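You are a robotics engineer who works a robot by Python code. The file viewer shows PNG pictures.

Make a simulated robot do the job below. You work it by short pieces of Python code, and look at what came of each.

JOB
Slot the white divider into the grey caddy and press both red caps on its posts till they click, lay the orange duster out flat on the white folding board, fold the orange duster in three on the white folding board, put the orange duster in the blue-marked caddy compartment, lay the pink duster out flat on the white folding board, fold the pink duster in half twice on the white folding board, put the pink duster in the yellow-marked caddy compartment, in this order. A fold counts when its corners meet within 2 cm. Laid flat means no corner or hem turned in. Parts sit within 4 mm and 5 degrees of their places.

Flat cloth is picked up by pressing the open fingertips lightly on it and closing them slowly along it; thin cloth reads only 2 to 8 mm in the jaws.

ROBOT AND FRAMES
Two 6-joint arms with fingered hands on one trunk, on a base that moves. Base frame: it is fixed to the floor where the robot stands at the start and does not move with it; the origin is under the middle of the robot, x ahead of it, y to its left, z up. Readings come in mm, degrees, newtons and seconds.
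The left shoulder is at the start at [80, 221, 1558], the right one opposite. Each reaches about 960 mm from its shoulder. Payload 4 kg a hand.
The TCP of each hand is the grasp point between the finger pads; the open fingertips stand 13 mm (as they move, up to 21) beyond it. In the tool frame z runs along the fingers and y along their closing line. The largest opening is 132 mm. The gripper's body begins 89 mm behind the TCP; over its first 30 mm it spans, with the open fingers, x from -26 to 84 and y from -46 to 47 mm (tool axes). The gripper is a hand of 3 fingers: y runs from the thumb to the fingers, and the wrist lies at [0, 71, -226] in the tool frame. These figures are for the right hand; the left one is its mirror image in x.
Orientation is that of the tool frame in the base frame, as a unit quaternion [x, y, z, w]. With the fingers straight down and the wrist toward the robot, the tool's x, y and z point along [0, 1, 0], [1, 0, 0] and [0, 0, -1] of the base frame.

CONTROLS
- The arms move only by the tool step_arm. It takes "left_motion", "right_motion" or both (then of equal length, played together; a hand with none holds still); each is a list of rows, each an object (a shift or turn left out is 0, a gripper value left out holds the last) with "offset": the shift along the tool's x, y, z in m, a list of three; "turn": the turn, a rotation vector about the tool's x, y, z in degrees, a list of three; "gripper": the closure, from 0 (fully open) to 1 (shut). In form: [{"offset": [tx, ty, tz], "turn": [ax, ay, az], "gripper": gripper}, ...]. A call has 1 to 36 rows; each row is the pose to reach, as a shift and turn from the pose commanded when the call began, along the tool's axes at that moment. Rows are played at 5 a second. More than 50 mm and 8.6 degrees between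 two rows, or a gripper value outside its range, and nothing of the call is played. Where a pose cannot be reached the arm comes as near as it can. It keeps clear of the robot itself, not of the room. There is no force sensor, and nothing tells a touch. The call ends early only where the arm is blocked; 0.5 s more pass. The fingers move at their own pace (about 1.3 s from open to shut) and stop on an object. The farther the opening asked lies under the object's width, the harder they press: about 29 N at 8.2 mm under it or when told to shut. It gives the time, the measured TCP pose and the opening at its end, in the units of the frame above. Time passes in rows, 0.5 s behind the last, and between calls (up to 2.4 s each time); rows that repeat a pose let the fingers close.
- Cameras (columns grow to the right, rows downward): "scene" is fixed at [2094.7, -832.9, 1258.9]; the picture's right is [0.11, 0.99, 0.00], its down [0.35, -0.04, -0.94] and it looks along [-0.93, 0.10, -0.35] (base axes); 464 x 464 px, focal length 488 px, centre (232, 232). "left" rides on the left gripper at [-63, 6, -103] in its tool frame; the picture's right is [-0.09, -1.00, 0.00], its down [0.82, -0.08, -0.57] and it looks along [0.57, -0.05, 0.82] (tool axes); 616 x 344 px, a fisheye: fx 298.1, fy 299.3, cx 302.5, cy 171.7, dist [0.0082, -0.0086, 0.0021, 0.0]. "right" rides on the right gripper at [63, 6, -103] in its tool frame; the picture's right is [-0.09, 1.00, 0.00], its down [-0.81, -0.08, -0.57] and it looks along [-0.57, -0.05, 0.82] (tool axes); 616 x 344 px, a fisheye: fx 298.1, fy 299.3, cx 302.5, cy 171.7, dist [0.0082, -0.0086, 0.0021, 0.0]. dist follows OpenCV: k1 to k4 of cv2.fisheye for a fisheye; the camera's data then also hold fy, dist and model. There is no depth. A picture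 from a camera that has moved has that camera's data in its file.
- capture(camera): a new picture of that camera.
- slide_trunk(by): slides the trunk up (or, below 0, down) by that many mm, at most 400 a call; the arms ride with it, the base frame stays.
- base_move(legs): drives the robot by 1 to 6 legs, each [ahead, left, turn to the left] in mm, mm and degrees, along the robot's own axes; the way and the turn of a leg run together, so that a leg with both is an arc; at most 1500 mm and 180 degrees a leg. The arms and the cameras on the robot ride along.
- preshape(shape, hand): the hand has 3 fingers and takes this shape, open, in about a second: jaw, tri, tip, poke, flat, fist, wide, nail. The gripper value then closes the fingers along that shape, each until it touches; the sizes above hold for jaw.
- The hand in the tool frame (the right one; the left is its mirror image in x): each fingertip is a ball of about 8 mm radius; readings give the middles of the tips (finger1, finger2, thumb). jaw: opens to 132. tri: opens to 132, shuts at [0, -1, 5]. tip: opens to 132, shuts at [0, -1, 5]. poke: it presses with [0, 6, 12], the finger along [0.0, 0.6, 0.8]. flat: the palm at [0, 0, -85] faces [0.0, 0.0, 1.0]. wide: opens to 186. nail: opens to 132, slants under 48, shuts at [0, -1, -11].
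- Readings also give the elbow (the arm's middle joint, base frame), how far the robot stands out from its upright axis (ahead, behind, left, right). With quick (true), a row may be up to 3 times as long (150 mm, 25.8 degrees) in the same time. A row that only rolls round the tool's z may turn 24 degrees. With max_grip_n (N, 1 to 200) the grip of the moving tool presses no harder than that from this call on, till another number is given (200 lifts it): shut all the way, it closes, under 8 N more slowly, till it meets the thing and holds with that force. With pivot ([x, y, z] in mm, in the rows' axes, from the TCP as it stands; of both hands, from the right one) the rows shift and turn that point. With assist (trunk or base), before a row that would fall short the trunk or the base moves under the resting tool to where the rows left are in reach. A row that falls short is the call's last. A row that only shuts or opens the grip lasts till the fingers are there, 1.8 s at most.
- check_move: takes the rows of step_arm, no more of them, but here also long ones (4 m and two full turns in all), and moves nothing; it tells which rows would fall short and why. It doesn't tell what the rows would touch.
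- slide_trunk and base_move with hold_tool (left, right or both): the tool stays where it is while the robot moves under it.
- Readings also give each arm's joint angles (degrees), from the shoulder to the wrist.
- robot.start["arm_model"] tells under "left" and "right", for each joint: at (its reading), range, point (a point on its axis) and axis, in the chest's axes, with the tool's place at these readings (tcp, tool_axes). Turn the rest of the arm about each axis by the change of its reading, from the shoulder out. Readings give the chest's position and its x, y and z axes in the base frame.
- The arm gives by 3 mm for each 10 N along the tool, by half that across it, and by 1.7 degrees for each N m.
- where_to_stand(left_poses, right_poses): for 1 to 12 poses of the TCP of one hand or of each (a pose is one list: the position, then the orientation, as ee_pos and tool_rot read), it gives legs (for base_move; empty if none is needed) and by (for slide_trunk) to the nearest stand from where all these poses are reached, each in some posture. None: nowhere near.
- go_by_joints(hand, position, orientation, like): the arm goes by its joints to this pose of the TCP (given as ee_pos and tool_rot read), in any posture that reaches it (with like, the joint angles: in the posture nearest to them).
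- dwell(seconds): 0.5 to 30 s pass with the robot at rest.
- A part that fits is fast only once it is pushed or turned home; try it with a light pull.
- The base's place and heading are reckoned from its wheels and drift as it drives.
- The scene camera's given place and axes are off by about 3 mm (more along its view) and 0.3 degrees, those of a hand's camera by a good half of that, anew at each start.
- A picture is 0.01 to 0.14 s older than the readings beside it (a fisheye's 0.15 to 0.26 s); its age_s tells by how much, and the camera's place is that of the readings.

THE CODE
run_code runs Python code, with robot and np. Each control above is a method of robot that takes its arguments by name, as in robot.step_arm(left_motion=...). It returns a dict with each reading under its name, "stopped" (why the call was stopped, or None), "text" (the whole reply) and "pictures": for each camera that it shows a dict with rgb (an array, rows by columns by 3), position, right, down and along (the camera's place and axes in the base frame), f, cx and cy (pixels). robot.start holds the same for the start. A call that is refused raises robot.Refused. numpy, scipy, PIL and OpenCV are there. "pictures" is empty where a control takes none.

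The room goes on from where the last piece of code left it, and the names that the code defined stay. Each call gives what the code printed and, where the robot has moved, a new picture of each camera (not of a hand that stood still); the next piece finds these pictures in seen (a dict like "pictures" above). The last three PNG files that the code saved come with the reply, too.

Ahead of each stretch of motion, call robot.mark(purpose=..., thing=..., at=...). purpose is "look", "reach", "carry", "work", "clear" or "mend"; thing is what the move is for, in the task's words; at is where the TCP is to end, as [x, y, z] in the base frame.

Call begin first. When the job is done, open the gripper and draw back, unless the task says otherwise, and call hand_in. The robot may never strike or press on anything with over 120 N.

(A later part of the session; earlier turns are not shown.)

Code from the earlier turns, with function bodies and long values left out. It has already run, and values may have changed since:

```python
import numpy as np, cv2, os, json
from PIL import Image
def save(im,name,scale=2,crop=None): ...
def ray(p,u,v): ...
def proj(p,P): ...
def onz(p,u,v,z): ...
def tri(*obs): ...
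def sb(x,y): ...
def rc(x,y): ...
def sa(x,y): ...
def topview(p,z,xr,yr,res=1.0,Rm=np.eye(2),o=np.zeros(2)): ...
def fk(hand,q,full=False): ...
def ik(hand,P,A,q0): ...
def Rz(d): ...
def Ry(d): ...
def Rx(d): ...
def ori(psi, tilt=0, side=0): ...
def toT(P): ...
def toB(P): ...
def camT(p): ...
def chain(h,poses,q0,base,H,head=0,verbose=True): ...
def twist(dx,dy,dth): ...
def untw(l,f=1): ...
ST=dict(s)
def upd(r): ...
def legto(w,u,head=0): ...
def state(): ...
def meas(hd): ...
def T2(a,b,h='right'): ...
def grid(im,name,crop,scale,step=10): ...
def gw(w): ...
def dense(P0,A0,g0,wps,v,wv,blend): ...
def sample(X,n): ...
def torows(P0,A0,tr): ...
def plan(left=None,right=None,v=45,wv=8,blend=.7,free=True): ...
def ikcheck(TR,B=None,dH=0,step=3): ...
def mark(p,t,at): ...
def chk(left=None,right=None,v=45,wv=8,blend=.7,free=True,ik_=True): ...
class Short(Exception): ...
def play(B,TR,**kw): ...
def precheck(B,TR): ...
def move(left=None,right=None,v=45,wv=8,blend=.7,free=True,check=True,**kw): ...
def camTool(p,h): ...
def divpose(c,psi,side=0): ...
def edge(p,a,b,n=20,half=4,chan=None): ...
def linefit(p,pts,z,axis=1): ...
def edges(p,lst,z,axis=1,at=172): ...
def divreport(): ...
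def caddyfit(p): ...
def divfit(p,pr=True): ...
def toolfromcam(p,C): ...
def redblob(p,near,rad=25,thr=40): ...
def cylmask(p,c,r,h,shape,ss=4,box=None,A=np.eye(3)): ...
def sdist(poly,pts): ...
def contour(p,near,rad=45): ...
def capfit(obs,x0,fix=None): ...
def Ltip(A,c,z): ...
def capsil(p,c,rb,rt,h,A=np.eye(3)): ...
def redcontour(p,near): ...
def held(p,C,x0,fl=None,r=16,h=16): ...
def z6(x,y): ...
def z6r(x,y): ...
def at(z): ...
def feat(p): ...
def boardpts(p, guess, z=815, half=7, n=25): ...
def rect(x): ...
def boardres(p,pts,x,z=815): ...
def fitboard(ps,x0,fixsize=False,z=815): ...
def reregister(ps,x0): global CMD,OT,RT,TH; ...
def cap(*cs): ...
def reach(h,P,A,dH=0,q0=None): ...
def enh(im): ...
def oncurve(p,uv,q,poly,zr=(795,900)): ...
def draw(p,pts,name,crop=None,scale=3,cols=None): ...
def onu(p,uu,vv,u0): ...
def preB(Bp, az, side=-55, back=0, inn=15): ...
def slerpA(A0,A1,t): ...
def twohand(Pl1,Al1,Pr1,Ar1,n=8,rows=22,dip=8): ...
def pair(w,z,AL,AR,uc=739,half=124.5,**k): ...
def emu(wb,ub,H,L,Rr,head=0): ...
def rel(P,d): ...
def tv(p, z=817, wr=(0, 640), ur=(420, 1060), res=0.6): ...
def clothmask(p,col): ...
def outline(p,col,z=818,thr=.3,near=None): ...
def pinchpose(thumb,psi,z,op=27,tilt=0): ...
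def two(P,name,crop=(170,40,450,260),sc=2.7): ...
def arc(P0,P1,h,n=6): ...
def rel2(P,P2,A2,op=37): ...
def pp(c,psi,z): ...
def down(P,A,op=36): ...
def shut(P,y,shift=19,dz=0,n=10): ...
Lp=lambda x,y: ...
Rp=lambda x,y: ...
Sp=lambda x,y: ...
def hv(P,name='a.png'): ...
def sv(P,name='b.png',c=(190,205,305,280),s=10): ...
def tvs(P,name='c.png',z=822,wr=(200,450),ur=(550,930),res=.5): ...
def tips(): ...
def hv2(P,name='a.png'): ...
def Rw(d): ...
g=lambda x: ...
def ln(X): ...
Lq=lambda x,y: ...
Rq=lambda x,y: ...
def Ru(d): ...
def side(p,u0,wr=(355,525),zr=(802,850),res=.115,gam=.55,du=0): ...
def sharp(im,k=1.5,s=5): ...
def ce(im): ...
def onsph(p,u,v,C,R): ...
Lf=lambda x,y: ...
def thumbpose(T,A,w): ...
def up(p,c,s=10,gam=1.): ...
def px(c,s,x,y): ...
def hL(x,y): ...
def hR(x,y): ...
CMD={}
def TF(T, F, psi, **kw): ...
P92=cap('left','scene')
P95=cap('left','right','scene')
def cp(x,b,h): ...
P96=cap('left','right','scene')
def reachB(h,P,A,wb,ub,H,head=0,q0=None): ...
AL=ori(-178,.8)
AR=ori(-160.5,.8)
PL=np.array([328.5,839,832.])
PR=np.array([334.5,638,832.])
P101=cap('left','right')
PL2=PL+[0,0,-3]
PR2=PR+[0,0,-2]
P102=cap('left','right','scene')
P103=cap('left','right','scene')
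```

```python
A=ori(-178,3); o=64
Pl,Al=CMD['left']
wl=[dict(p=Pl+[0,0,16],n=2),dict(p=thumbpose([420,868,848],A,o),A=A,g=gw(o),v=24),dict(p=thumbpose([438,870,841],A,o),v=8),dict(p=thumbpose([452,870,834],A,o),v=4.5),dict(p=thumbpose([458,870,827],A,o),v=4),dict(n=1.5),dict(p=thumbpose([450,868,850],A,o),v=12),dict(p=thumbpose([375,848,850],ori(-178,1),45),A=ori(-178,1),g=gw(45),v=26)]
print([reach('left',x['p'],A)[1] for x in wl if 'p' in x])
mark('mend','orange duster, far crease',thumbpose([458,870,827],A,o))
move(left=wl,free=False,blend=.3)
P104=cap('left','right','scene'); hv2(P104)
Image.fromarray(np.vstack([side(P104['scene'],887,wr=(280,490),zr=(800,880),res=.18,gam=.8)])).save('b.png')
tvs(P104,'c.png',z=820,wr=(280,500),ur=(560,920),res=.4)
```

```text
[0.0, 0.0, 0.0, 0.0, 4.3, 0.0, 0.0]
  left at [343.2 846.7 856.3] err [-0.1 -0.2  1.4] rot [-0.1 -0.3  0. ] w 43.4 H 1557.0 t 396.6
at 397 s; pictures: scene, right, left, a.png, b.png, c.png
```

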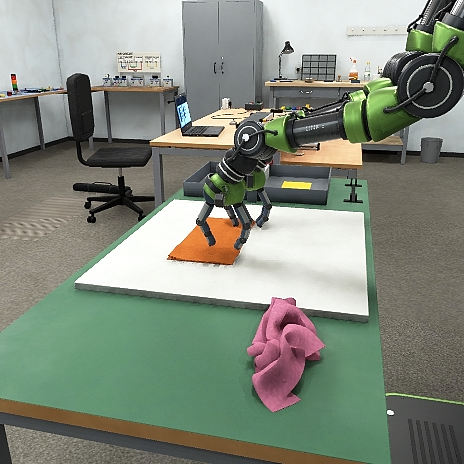

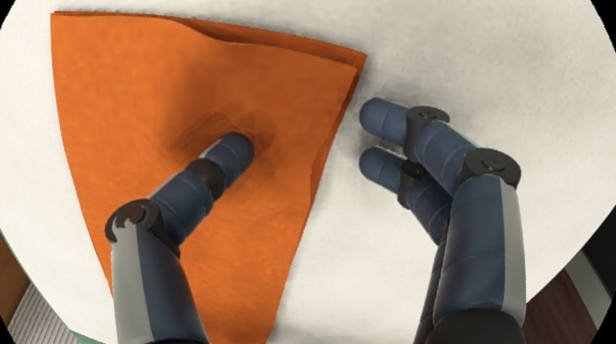

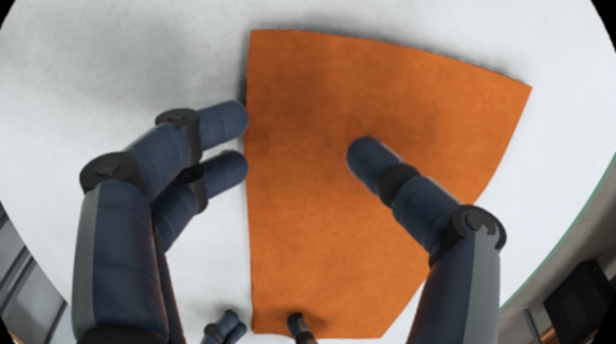

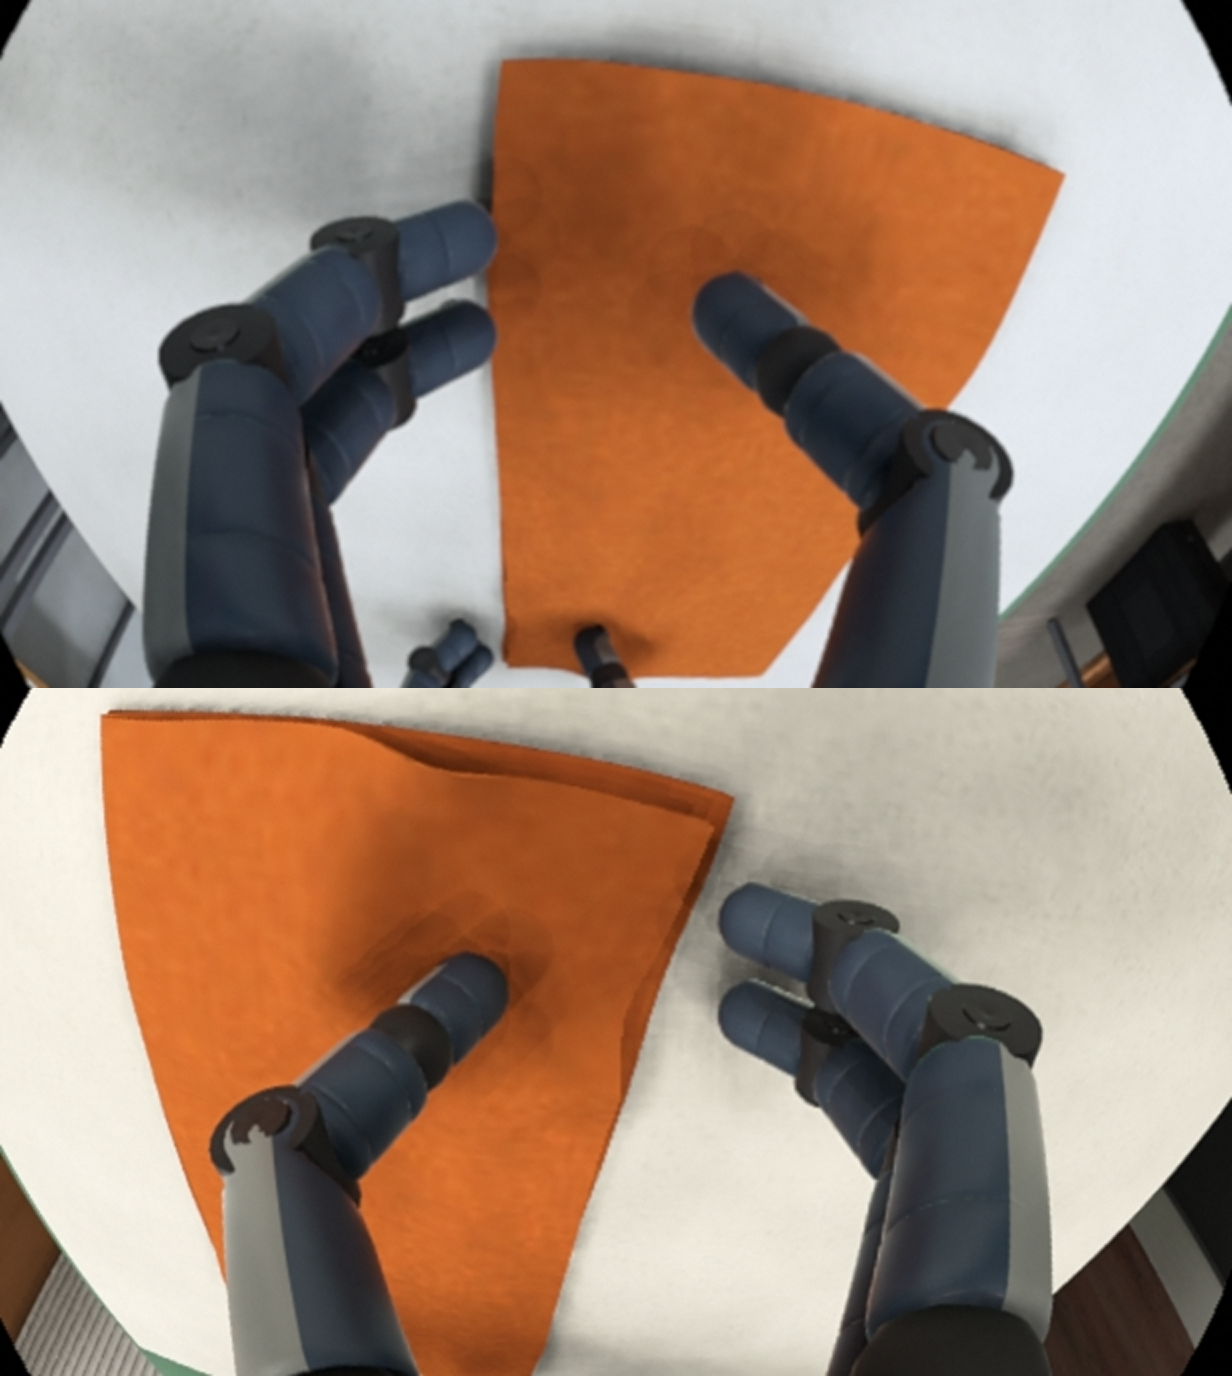

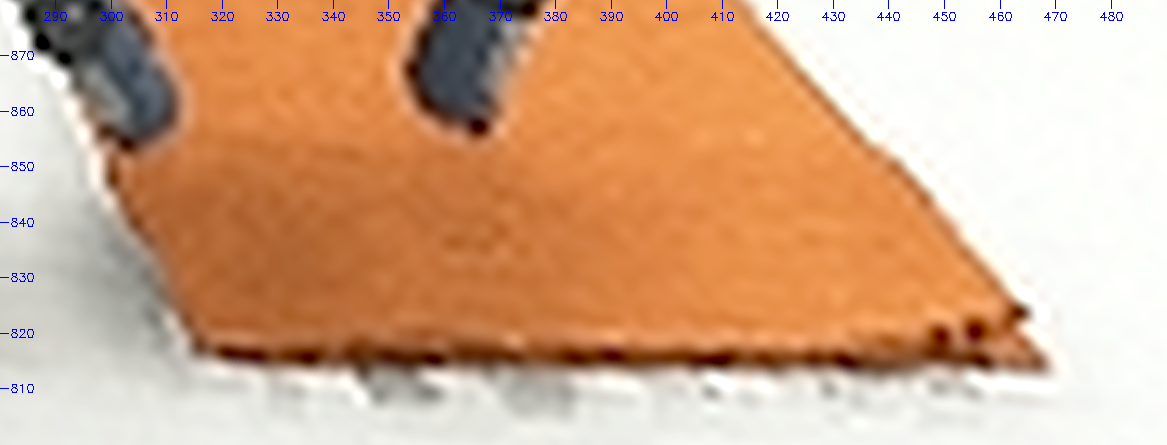

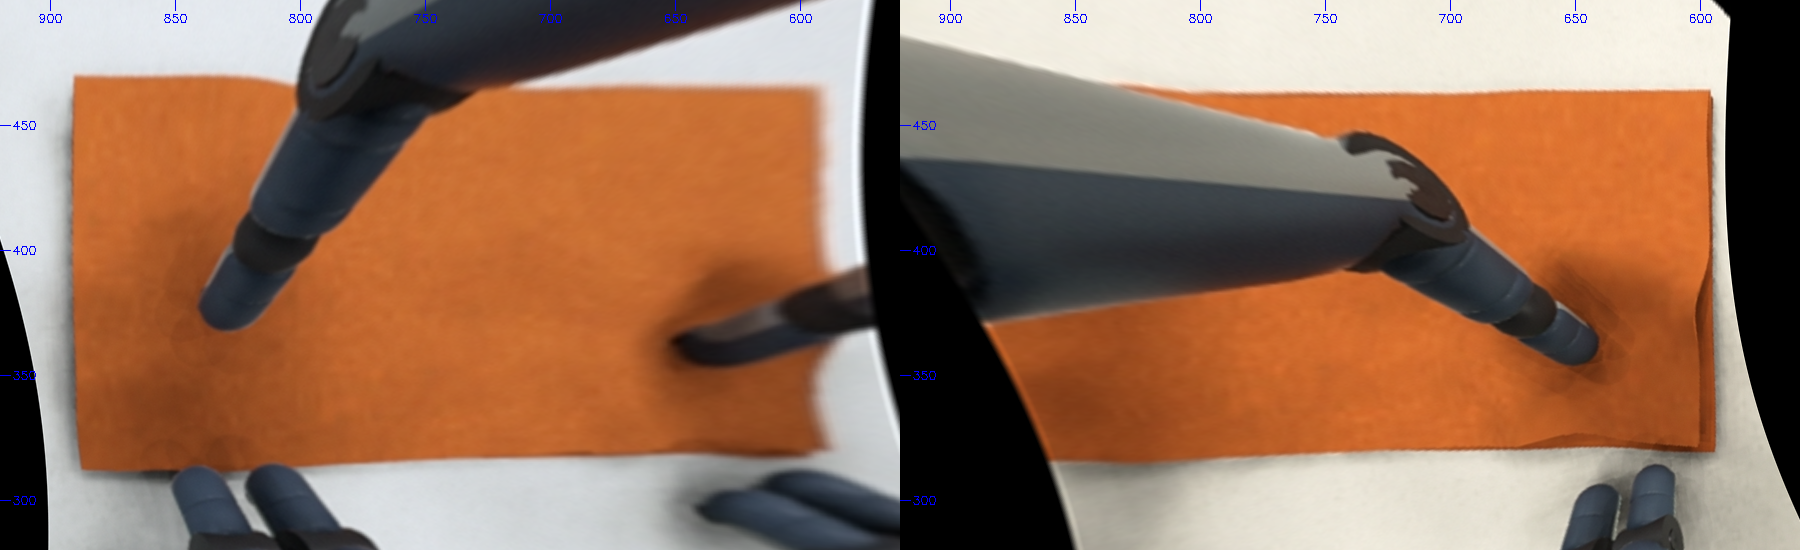

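```python
print('start in T',toT([0,0,0]))
Image.fromarray(np.hstack([g(tv(Pq[h],z=0,wr=(-1600,400),ur=(-400,1800),res=3.5)) for Pq,h in((P92,'left'),(P95,'right'),(P96,'right'))])).save('c.png')
```

```text
start in T [  49.3 -411.4    0. ]
at 397 s; pictures: c.png
```

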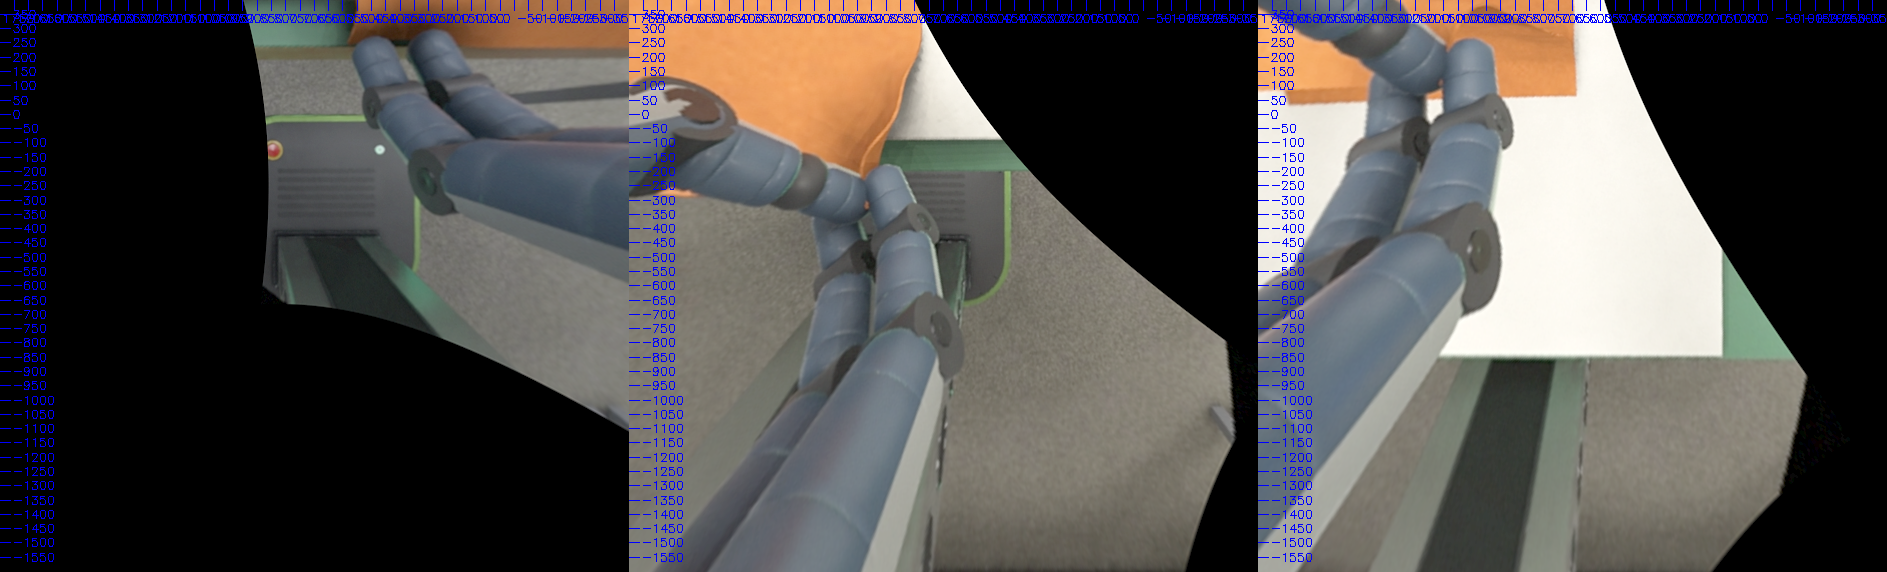

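```python
AL=ori(-178,2); AR=ori(-160.5,2)
Tl=np.array([358,841,825.]); Tr=np.array([365.5,649,826.])
mark('carry','orange duster, slide to the board edge',thumbpose(Tl-[290,0,0],AL,45))
move(left=[dict(p=thumbpose(Tl+[0,0,9],AL,45),A=AL,v=10),dict(p=thumbpose(Tl,AL,45),v=3.5)],right=[dict(p=thumbpose(Tr,AR,45),A=AR,n=4)],free=False,blend=.3)
tips()
upd(robot.base_move(legs=[[-288,0,0]])); CMD={}
state(); tips()
P105=cap('left','right','scene'); hv2(P105)
Image.fromarray(np.vstack([side(P105['scene'],887,wr=(-10,200),zr=(790,870),res=.18,gam=.8)])).save('b.png')
tvs(P105,'c.png',z=817,wr=(-20,200),ur=(540,940),res=.44)
```

```text
left at [326.2 839.5 833. ] err [-0.2 -0.4  2.6] rot [-0. -0.  0.] w 44.3 H 1555.4 t 398.6
  right at [335.8 638.7 833.4] err [0.2 0.3 2. ] rot [-0.1 -0.5 -0. ] w 44.7 H 1555.4 t 398.6
left [[295.0, 850.5, 828.9], [295.8, 826.8, 828.8], [357.5, 840.6, 828.3]]
right [[311.6, 617.0, 829.2], [303.4, 639.6, 829.0], [366.6, 648.9, 827.5]]
t 401.4 base [-526.6  730.3] 0.1 H 1557.6
left [ 40.4 835.9 832. ] y [-1.0, -0.03, 0.03] z [-0.035, 0.001, -0.999] psi -178.2 w 45.8 [-15.3, 13.9, 0.0, 58.3, -17.9, -36.7, -151.9]
right [ 47.2 633.2 833.4] y [-0.94, -0.33, 0.03] z [-0.032, -0.012, -0.999] psi -160.9 w 44.9 [-13.6, 15.4, 0.0, 56.3, 6.1, -33.8, 170.5]
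left [[9.3, 847.0, 827.9], [9.9, 823.3, 827.8], [72.6, 837.2, 826.8]]
right [[22.7, 611.6, 829.3], [14.8, 634.3, 829.2], [77.5, 643.9, 828.2]]
at 401 s; pictures: scene, right, left, a.png, b.png, c.png
```

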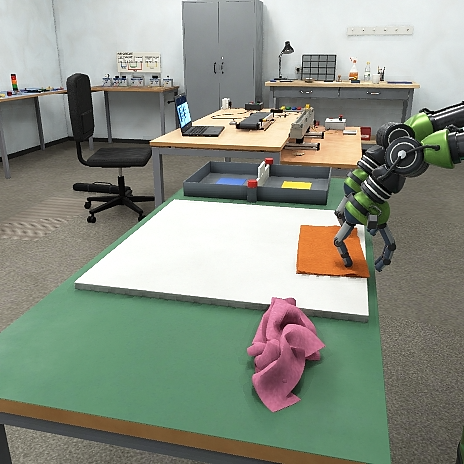

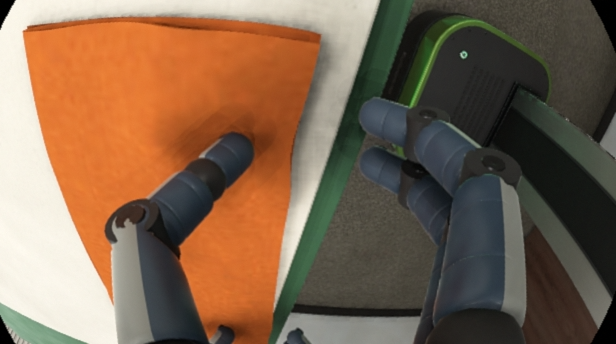

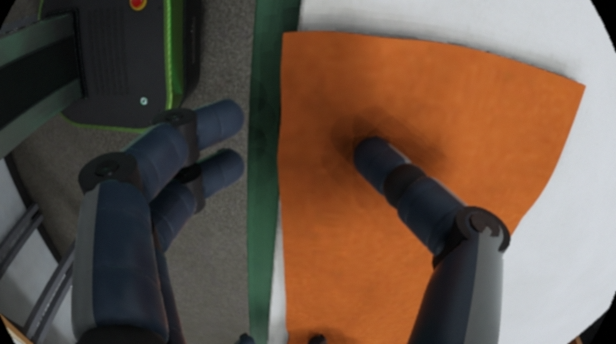

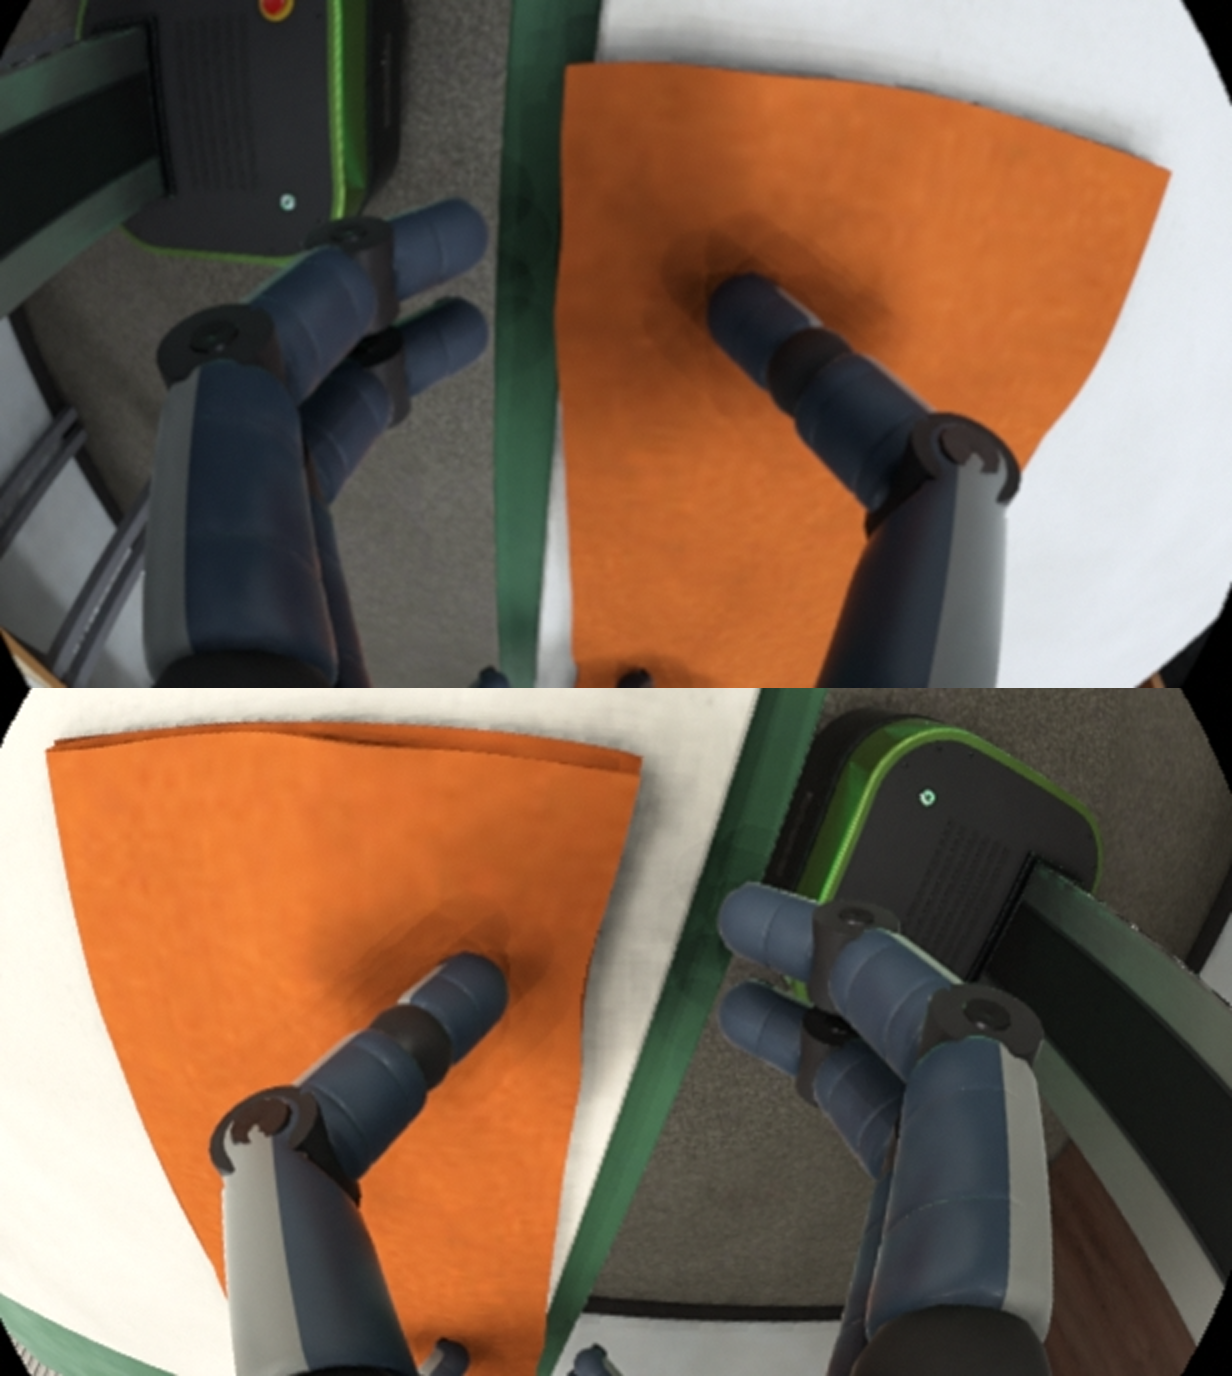

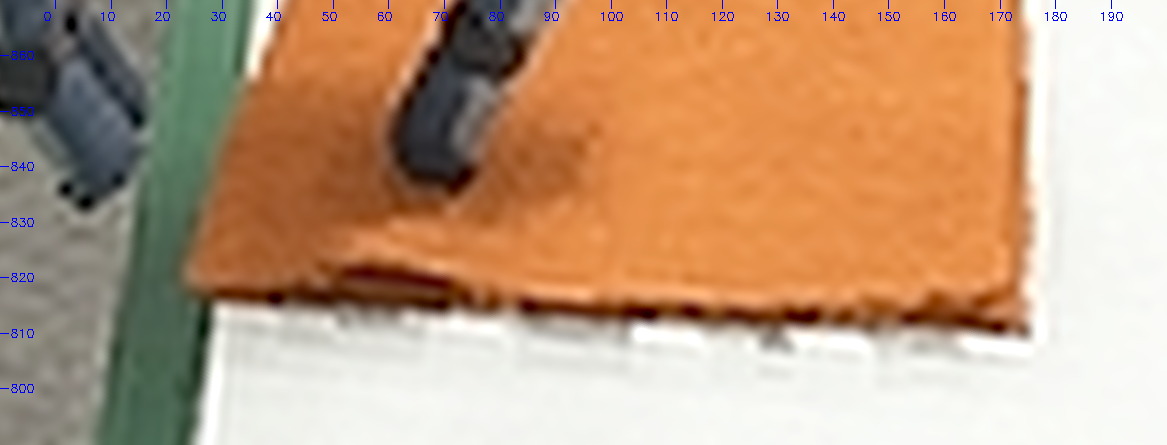

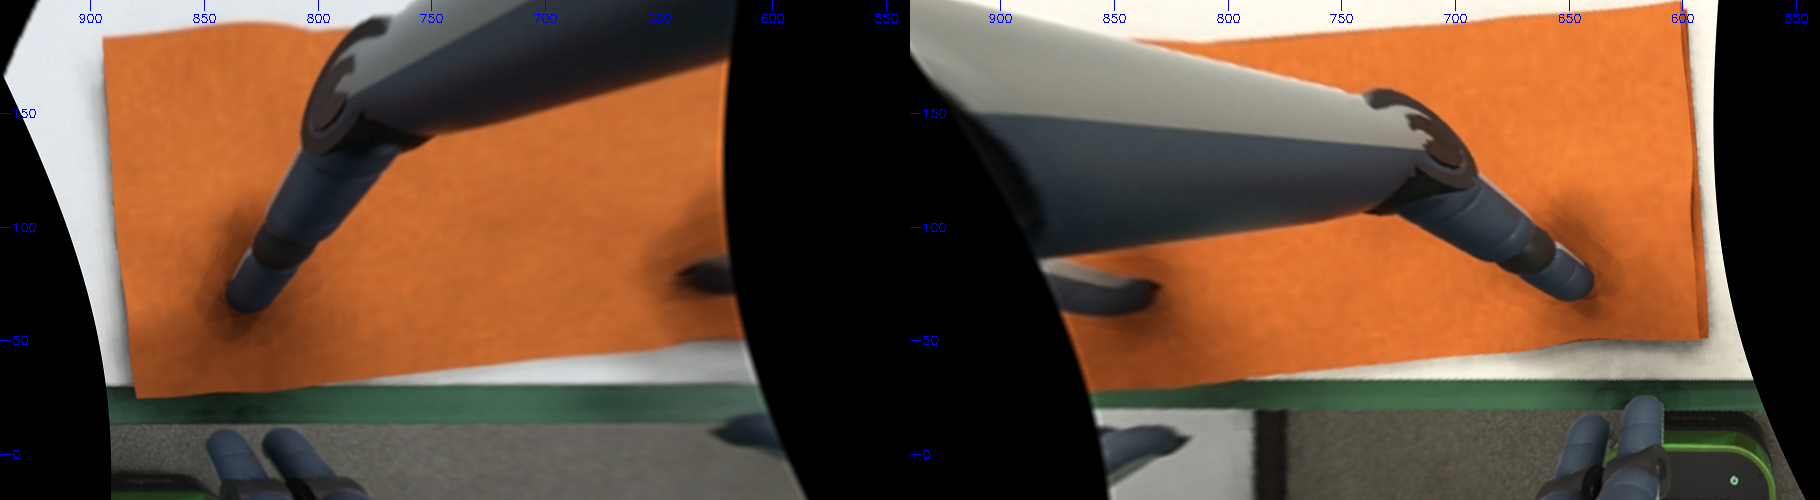

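```python
AL=ori(-178,0); AR=ori(-160.5,0)
Tl=np.array([72.6,837.5,824.5]); Tr=np.array([77.5,644,825.])
def tp(T,A,o,**k): return dict(p=thumbpose(T,A,o),A=A,g=gw(o),**k)
Lw=[tp(Tl,ori(-178,2),45,n=5.5),tp(Tl+[-25,0,0],AL,45,n=7)]
Rw_=[tp(Tr+[3,0,11],ori(-160.5,4),45,n=1.5),tp(Tr+[17,0,10],ori(-160.5,4),45,n=1.5),tp(Tr+[17,0,0],ori(-160.5,3),45,n=2.5),tp(Tr+[-26,0,0],AR,45,n=7)]
move(left=Lw,right=Rw_,blend=.3)
tips()
P106=cap('left','right','scene'); hv2(P106)
Image.fromarray(np.vstack([side(P106['scene'],884,wr=(-30,180),zr=(790,870),res=.18,gam=.8)])).save('b.png')
tvs(P106,'c.png',z=814,wr=(-30,190),ur=(540,940),res=.44)
```

```text
left at [ 15.3 835.4 830.3] err [-0.5 -1.   1.5] rot [-0.1 -0.2  0. ] w 44.9 H 1557.5 t 404.9
  right at [ 24.  634.8 831.5] err [2.5 1.4 2.2] rot [ 0.1 -0.5 -0. ] w 46.2 H 1557.5 t 404.9
left [[-15.7, 846.4, 825.0], [-15.0, 822.7, 824.9], [47.7, 836.9, 826.3]]
right [[-0.1, 613.1, 826.2], [-8.3, 635.8, 826.0], [53.1, 645.5, 829.2]]
at 405 s; pictures: scene, right, left, a.png, b.png, c.png
```

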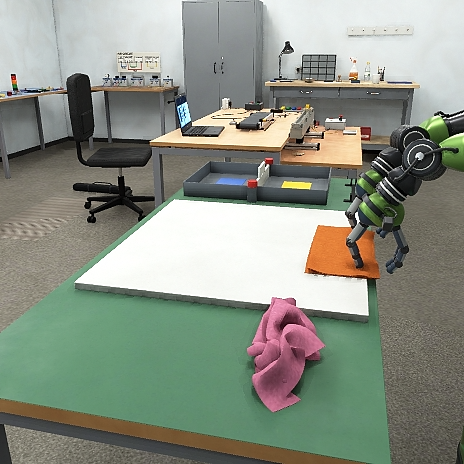

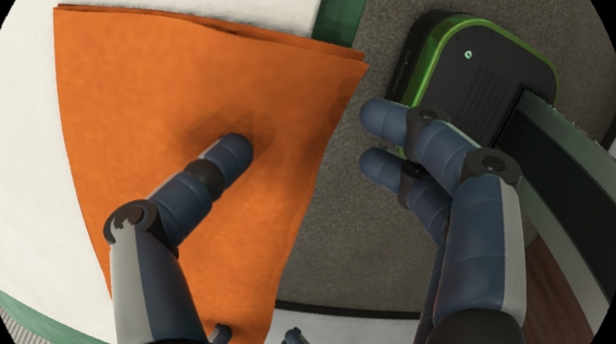

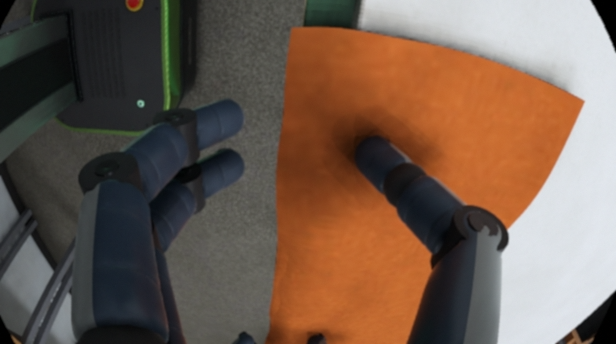

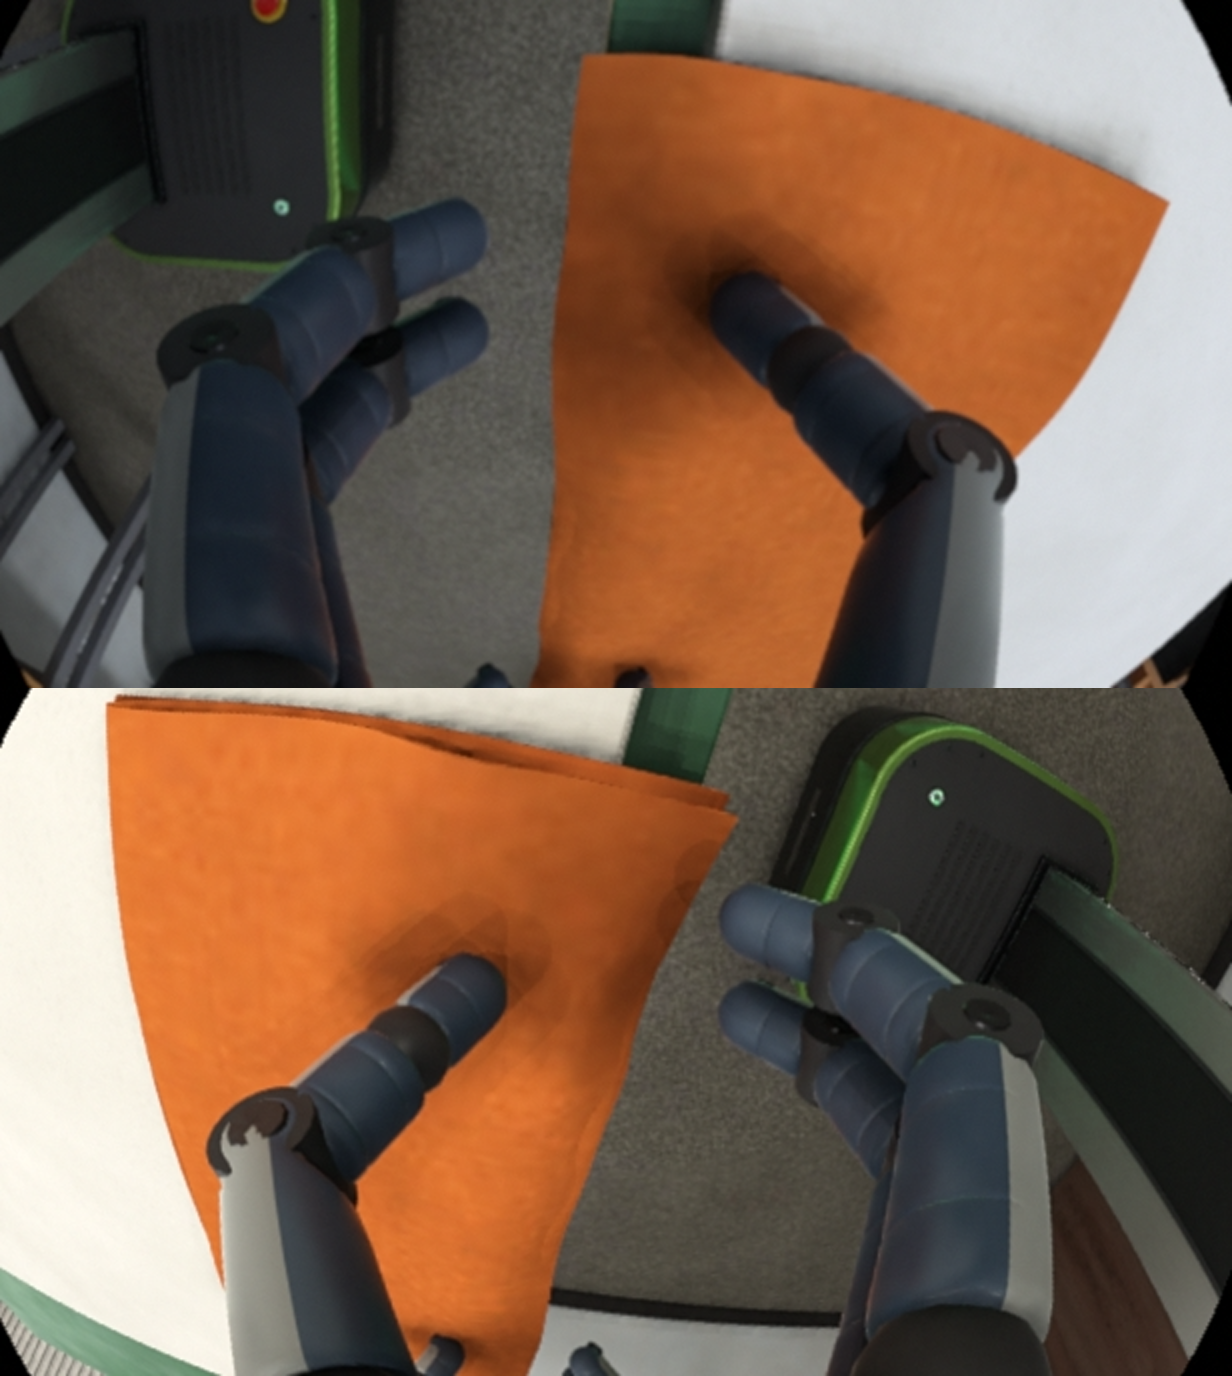

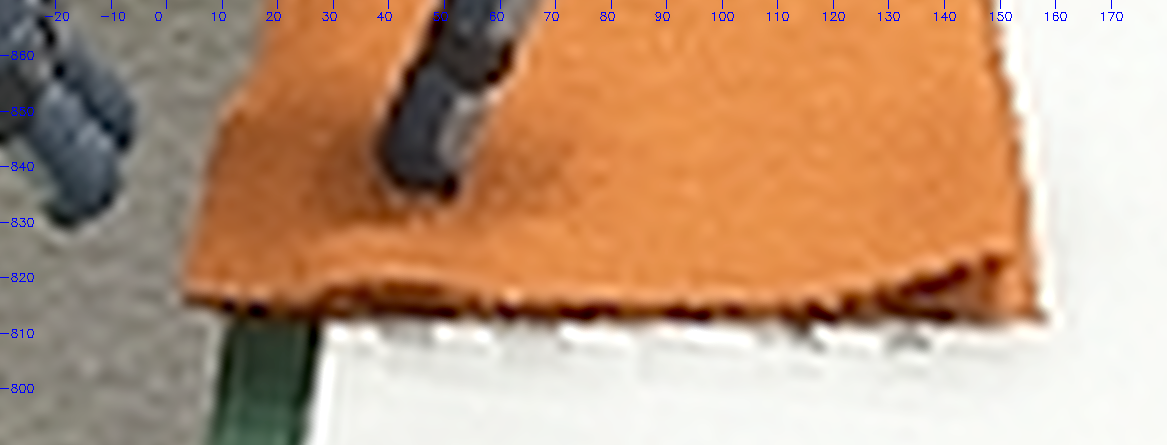

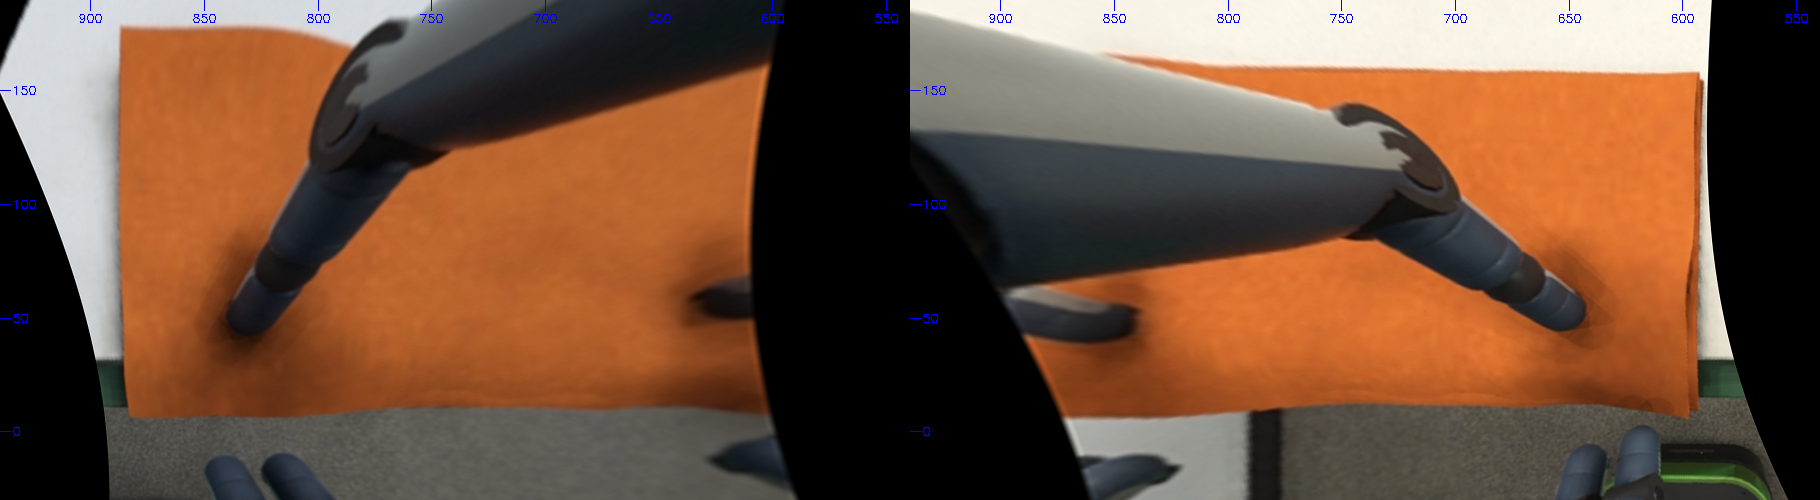

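```python
def FT(F,d,zt,psi,**kw):
    # finger centre F=(w,u,z), horizontal distance d to the thumb, thumb height zt
    y=np.array([np.cos(np.radians(psi)),np.sin(np.radians(psi))]); T=np.r_[np.array(F[:2])-y*d,zt]
    return TF(T,(d,F[2]),psi,**kw)
pl,pr=-178,-160
Lw=[tp(Tl+[-32,0,0],AL,45,n=2.5),tp(Tl+[-32,0,12],AL,47,n=1.5),FT([-18,837,815],80,837,pl,n=2.5),FT([-12,838,799],83,836,pl,n=2),FT([.5,838,799],83,836,pl,n=2.5),dict(n=.5),FT([2,838,814],78,837,pl,n=4)]
Rw_=[tp(Tr+[-34,0,0],AR,45,n=2.5),tp(Tr+[-34,0,12],AR,47,n=1.5),FT([-19,628,815],80,838,pr,n=2.5),FT([-14,630,799],83,837,pr,n=2),FT([-1.5,630,799],83,837,pr,n=2.5),dict(n=.5),FT([0.5,630,814],78,838,pr,n=4)]
mark('reach','orange duster, under the stack edge',Lw[-1]['p'])
move(left=Lw,right=Rw_,blend=.3,free=False)
tips()
P107=cap('left','right','scene'); hv2(P107)
Image.fromarray(np.vstack([side(P107['scene'],884,wr=(-30,180),zr=(790,870),res=.18,gam=.8)])).save('b.png')
```

```text
left at [ 38.6 838.3 830.1] err [-0.7 -1.   0.2] rot [0.1 0.1 0.1] w 63.1 H 1557.5 t 409.0
  right at [ 36.8 643.4 829.7] err [ 1.2  0.6 -0.6] rot [ 0.   0.1 -0.2] w 63.7 H 1557.5 t 409.0
left [[1.8, 849.2, 814.0], [2.8, 825.3, 814.6], [79.6, 839.3, 837.5]]
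right [[5.8, 620.1, 813.2], [-2.6, 642.6, 813.2], [74.1, 656.9, 837.1]]
at 409 s; pictures: scene, right, left, a.png, b.png
```

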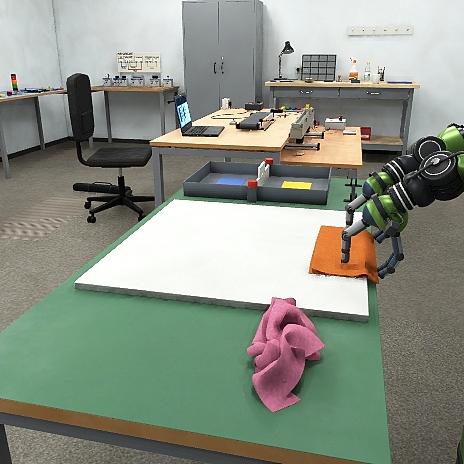

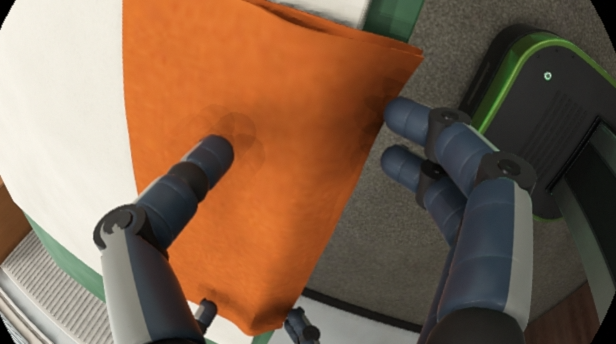

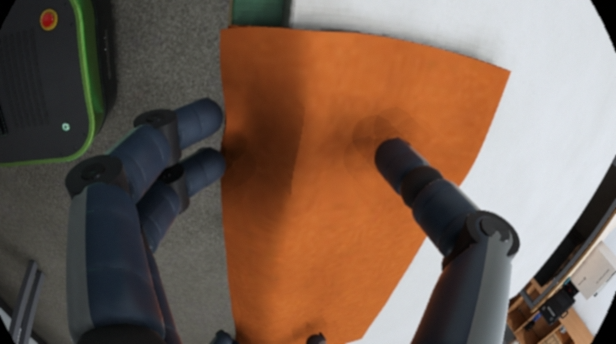

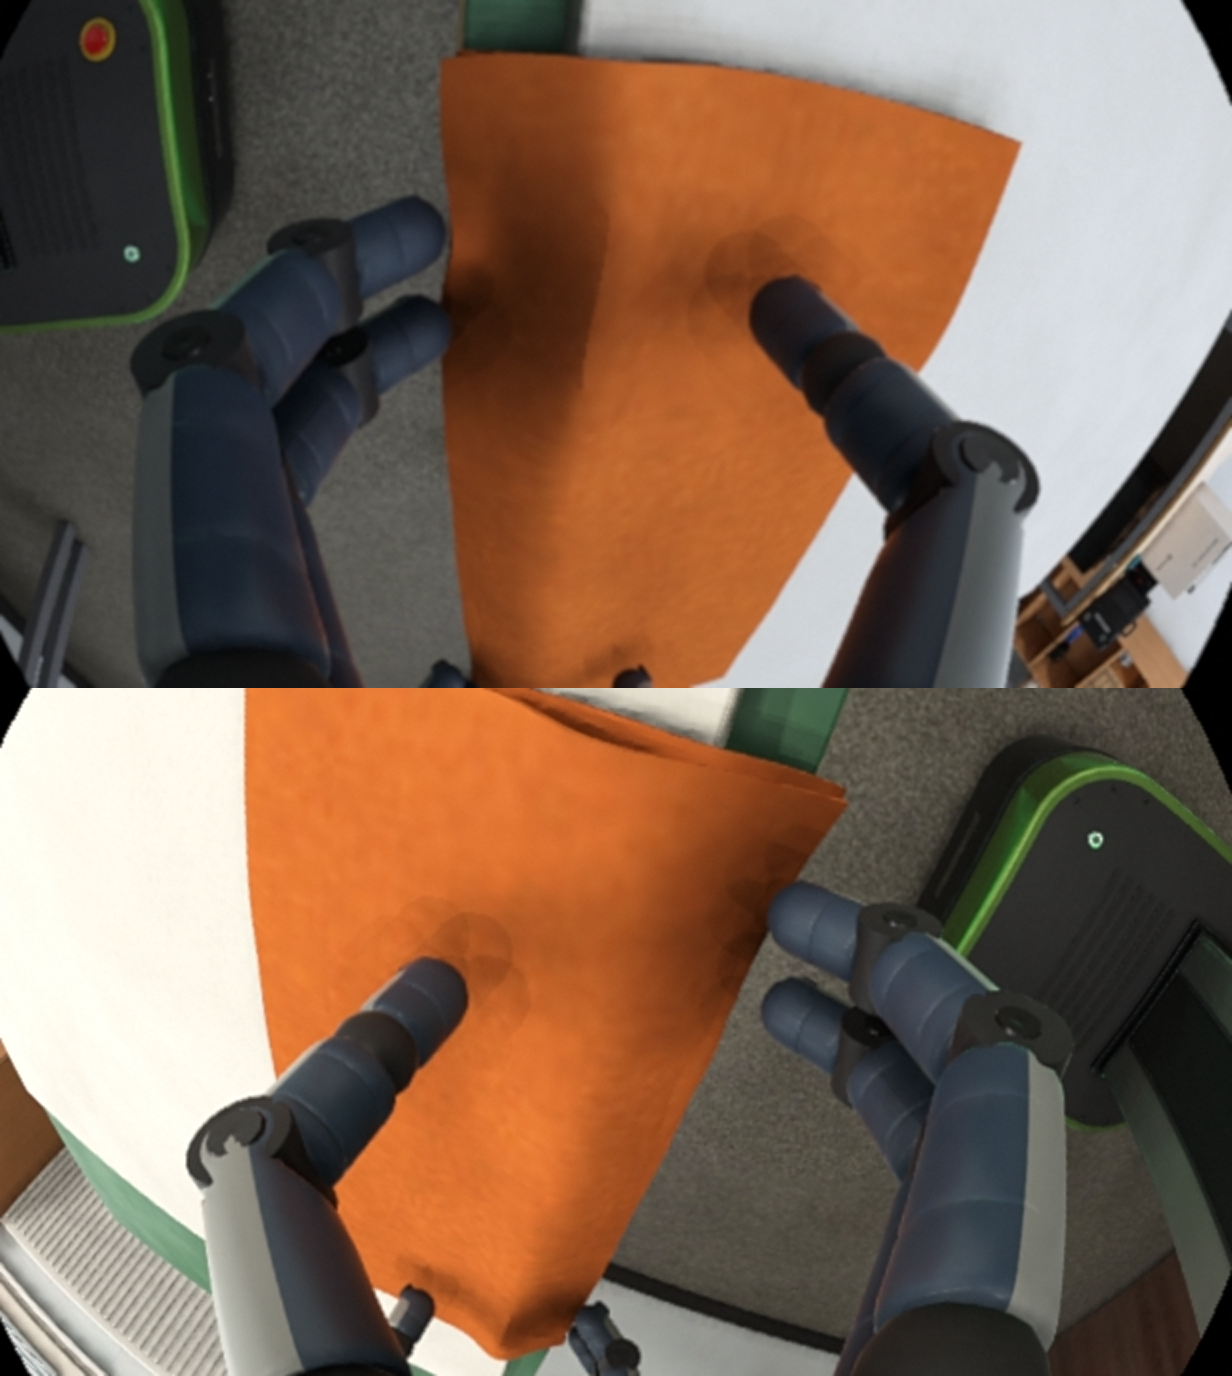

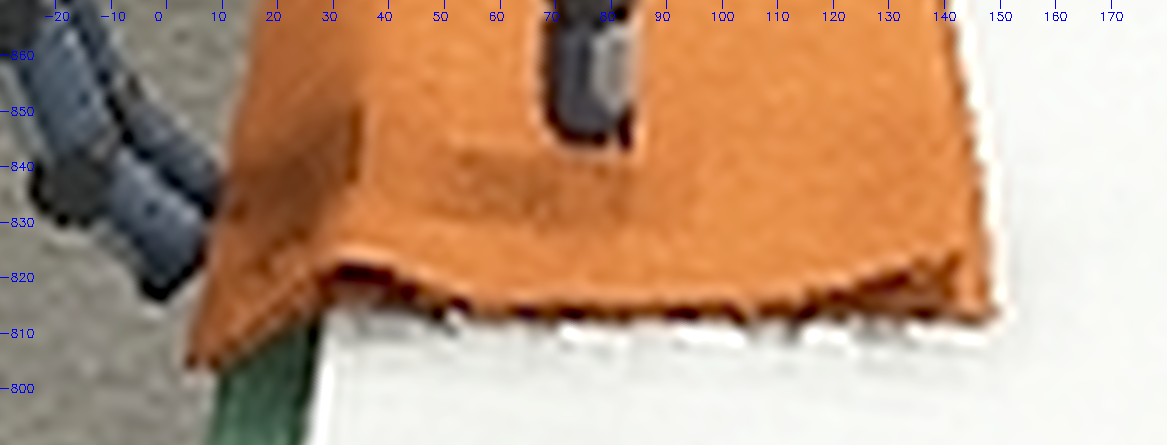

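```python
mark('mend','orange duster, under the stack edge',[50,838,810])
Lw=[FT([-12,836,810],92,830,pl,n=2),FT([-13,836,805],93,824.5,pl,n=1.5),FT([-23,836,805],93,824.5,pl,n=3),FT([-24,836,808],94,838,pl,n=1.5),FT([-18,837,781],108,837,pl,n=3)]
Rw_=[FT([-12,626,810],92,830,pr,n=2),FT([-13,626,805],93,825,pr,n=1.5),FT([-23,626,805],93,825,pr,n=3),FT([-24,626,808],94,839,pr,n=1.5),FT([-20,628,781],108,838,pr,n=3)]
move(left=Lw,right=Rw_,blend=.3,free=False)
tips()
P108=cap('left','right','scene'); hv2(P108)
Image.fromarray(np.vstack([side(P108['scene'],884,wr=(-50,160),zr=(770,860),res=.18,gam=.8)])).save('b.png')
tvs(P108,'c.png',z=799,wr=(-40,100),ur=(540,940),res=.44)
```

```text
left 12 rows; end q [ -20.    4.    0.   56. -105.  -21.  -65.] short: []
right 12 rows; end q [-14.   3.   0.  57. 143.  -9.  34.] short: []
Traceback (most recent call last):
  File "code196", line 5, in <module>
    move(left=Lw,right=Rw_,blend=.3,free=False)
    ~~~~^^^^^^^^^^^^^^^^^^^^^^^^^^^^^^^^^^^^^^^
  File "code16", line 31, in move
    ikcheck(TR,step=2); raise Short('not moved: '+t[:800])
                        ^^^^^^^^^^^^^^^^^^^^^^^^^^^^^^^^^^
Short: not moved: right hand would fall short: row 11, 12 (row 11: the arm can't take that pose from this posture; short by 6.0 mm and 3.0 degrees; another posture of the arm reaches the last pose; with assist the robot looks for a place from which the rows are in reach)
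at 409 s; pictures: scene
```

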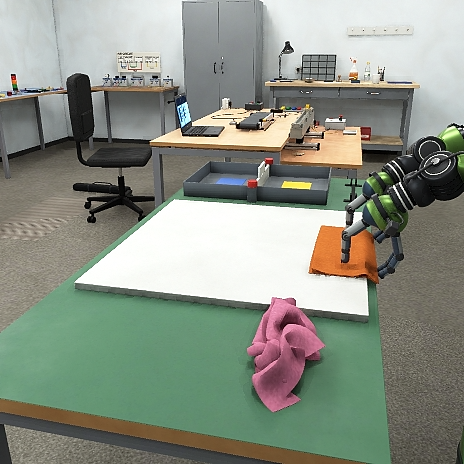

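```python
state()
for d in (108,125,140):
  for ps_ in (-160,-150,-168):
    x=FT([-10,628,781],d,838,ps_); print(d,ps_,round((1-x['g'])*132),reach('right',x['p'],x['A']))
```

```text
t 409.0 base [-526.5  730.3] 0.1 H 1557.5
left [ 38.6 838.3 830.1] y [-0.96, -0.03, -0.27] z [0.273, 0.011, -0.962] psi -177.9 w 63.1 [-17.9, 4.8, 0.0, 64.3, -49.5, -22.0, -121.1]
right [ 36.8 643.4 829.7] y [-0.9, -0.32, -0.29] z [0.268, 0.097, -0.958] psi -160.2 w 63.7 [-14.1, 4.4, 0.0, 64.4, 20.8, -13.1, 156.5]
108 -160 104 ([-17.0, 4.0, 0.0, 56.0, 6.0, 7.0, 172.0], 13.9)
108 -150 104 ([-10.0, 5.0, 0.0, 54.0, 110.0, -19.0, 61.0], 0.0)
108 -168 104 ([-16.0, 4.0, 0.0, 55.0, 27.0, 9.0, 155.0], 0.0)
125 -160 120 ([-14.0, 6.0, 0.0, 54.0, 120.0, -6.0, 57.0], 0.0)
125 -150 120 ([-11.0, 7.0, 0.0, 53.0, 98.0, -17.0, 74.0], 0.0)
125 -168 120 ([-16.0, 6.0, 0.0, 54.0, 48.0, 5.0, 133.0], 0.0)
140 -160 132 ([-14.0, 8.0, 0.0, 53.0, 92.0, -5.0, 85.0], 0.0)
140 -150 132 ([-12.0, 9.0, 0.0, 52.0, 88.0, -16.0, 84.0], 0.0)
140 -168 132 ([-16.0, 8.0, 0.0, 53.0, 86.0, 3.0, 96.0], 0.0)
at 409 s; pictures: none, as the robot has not moved
```

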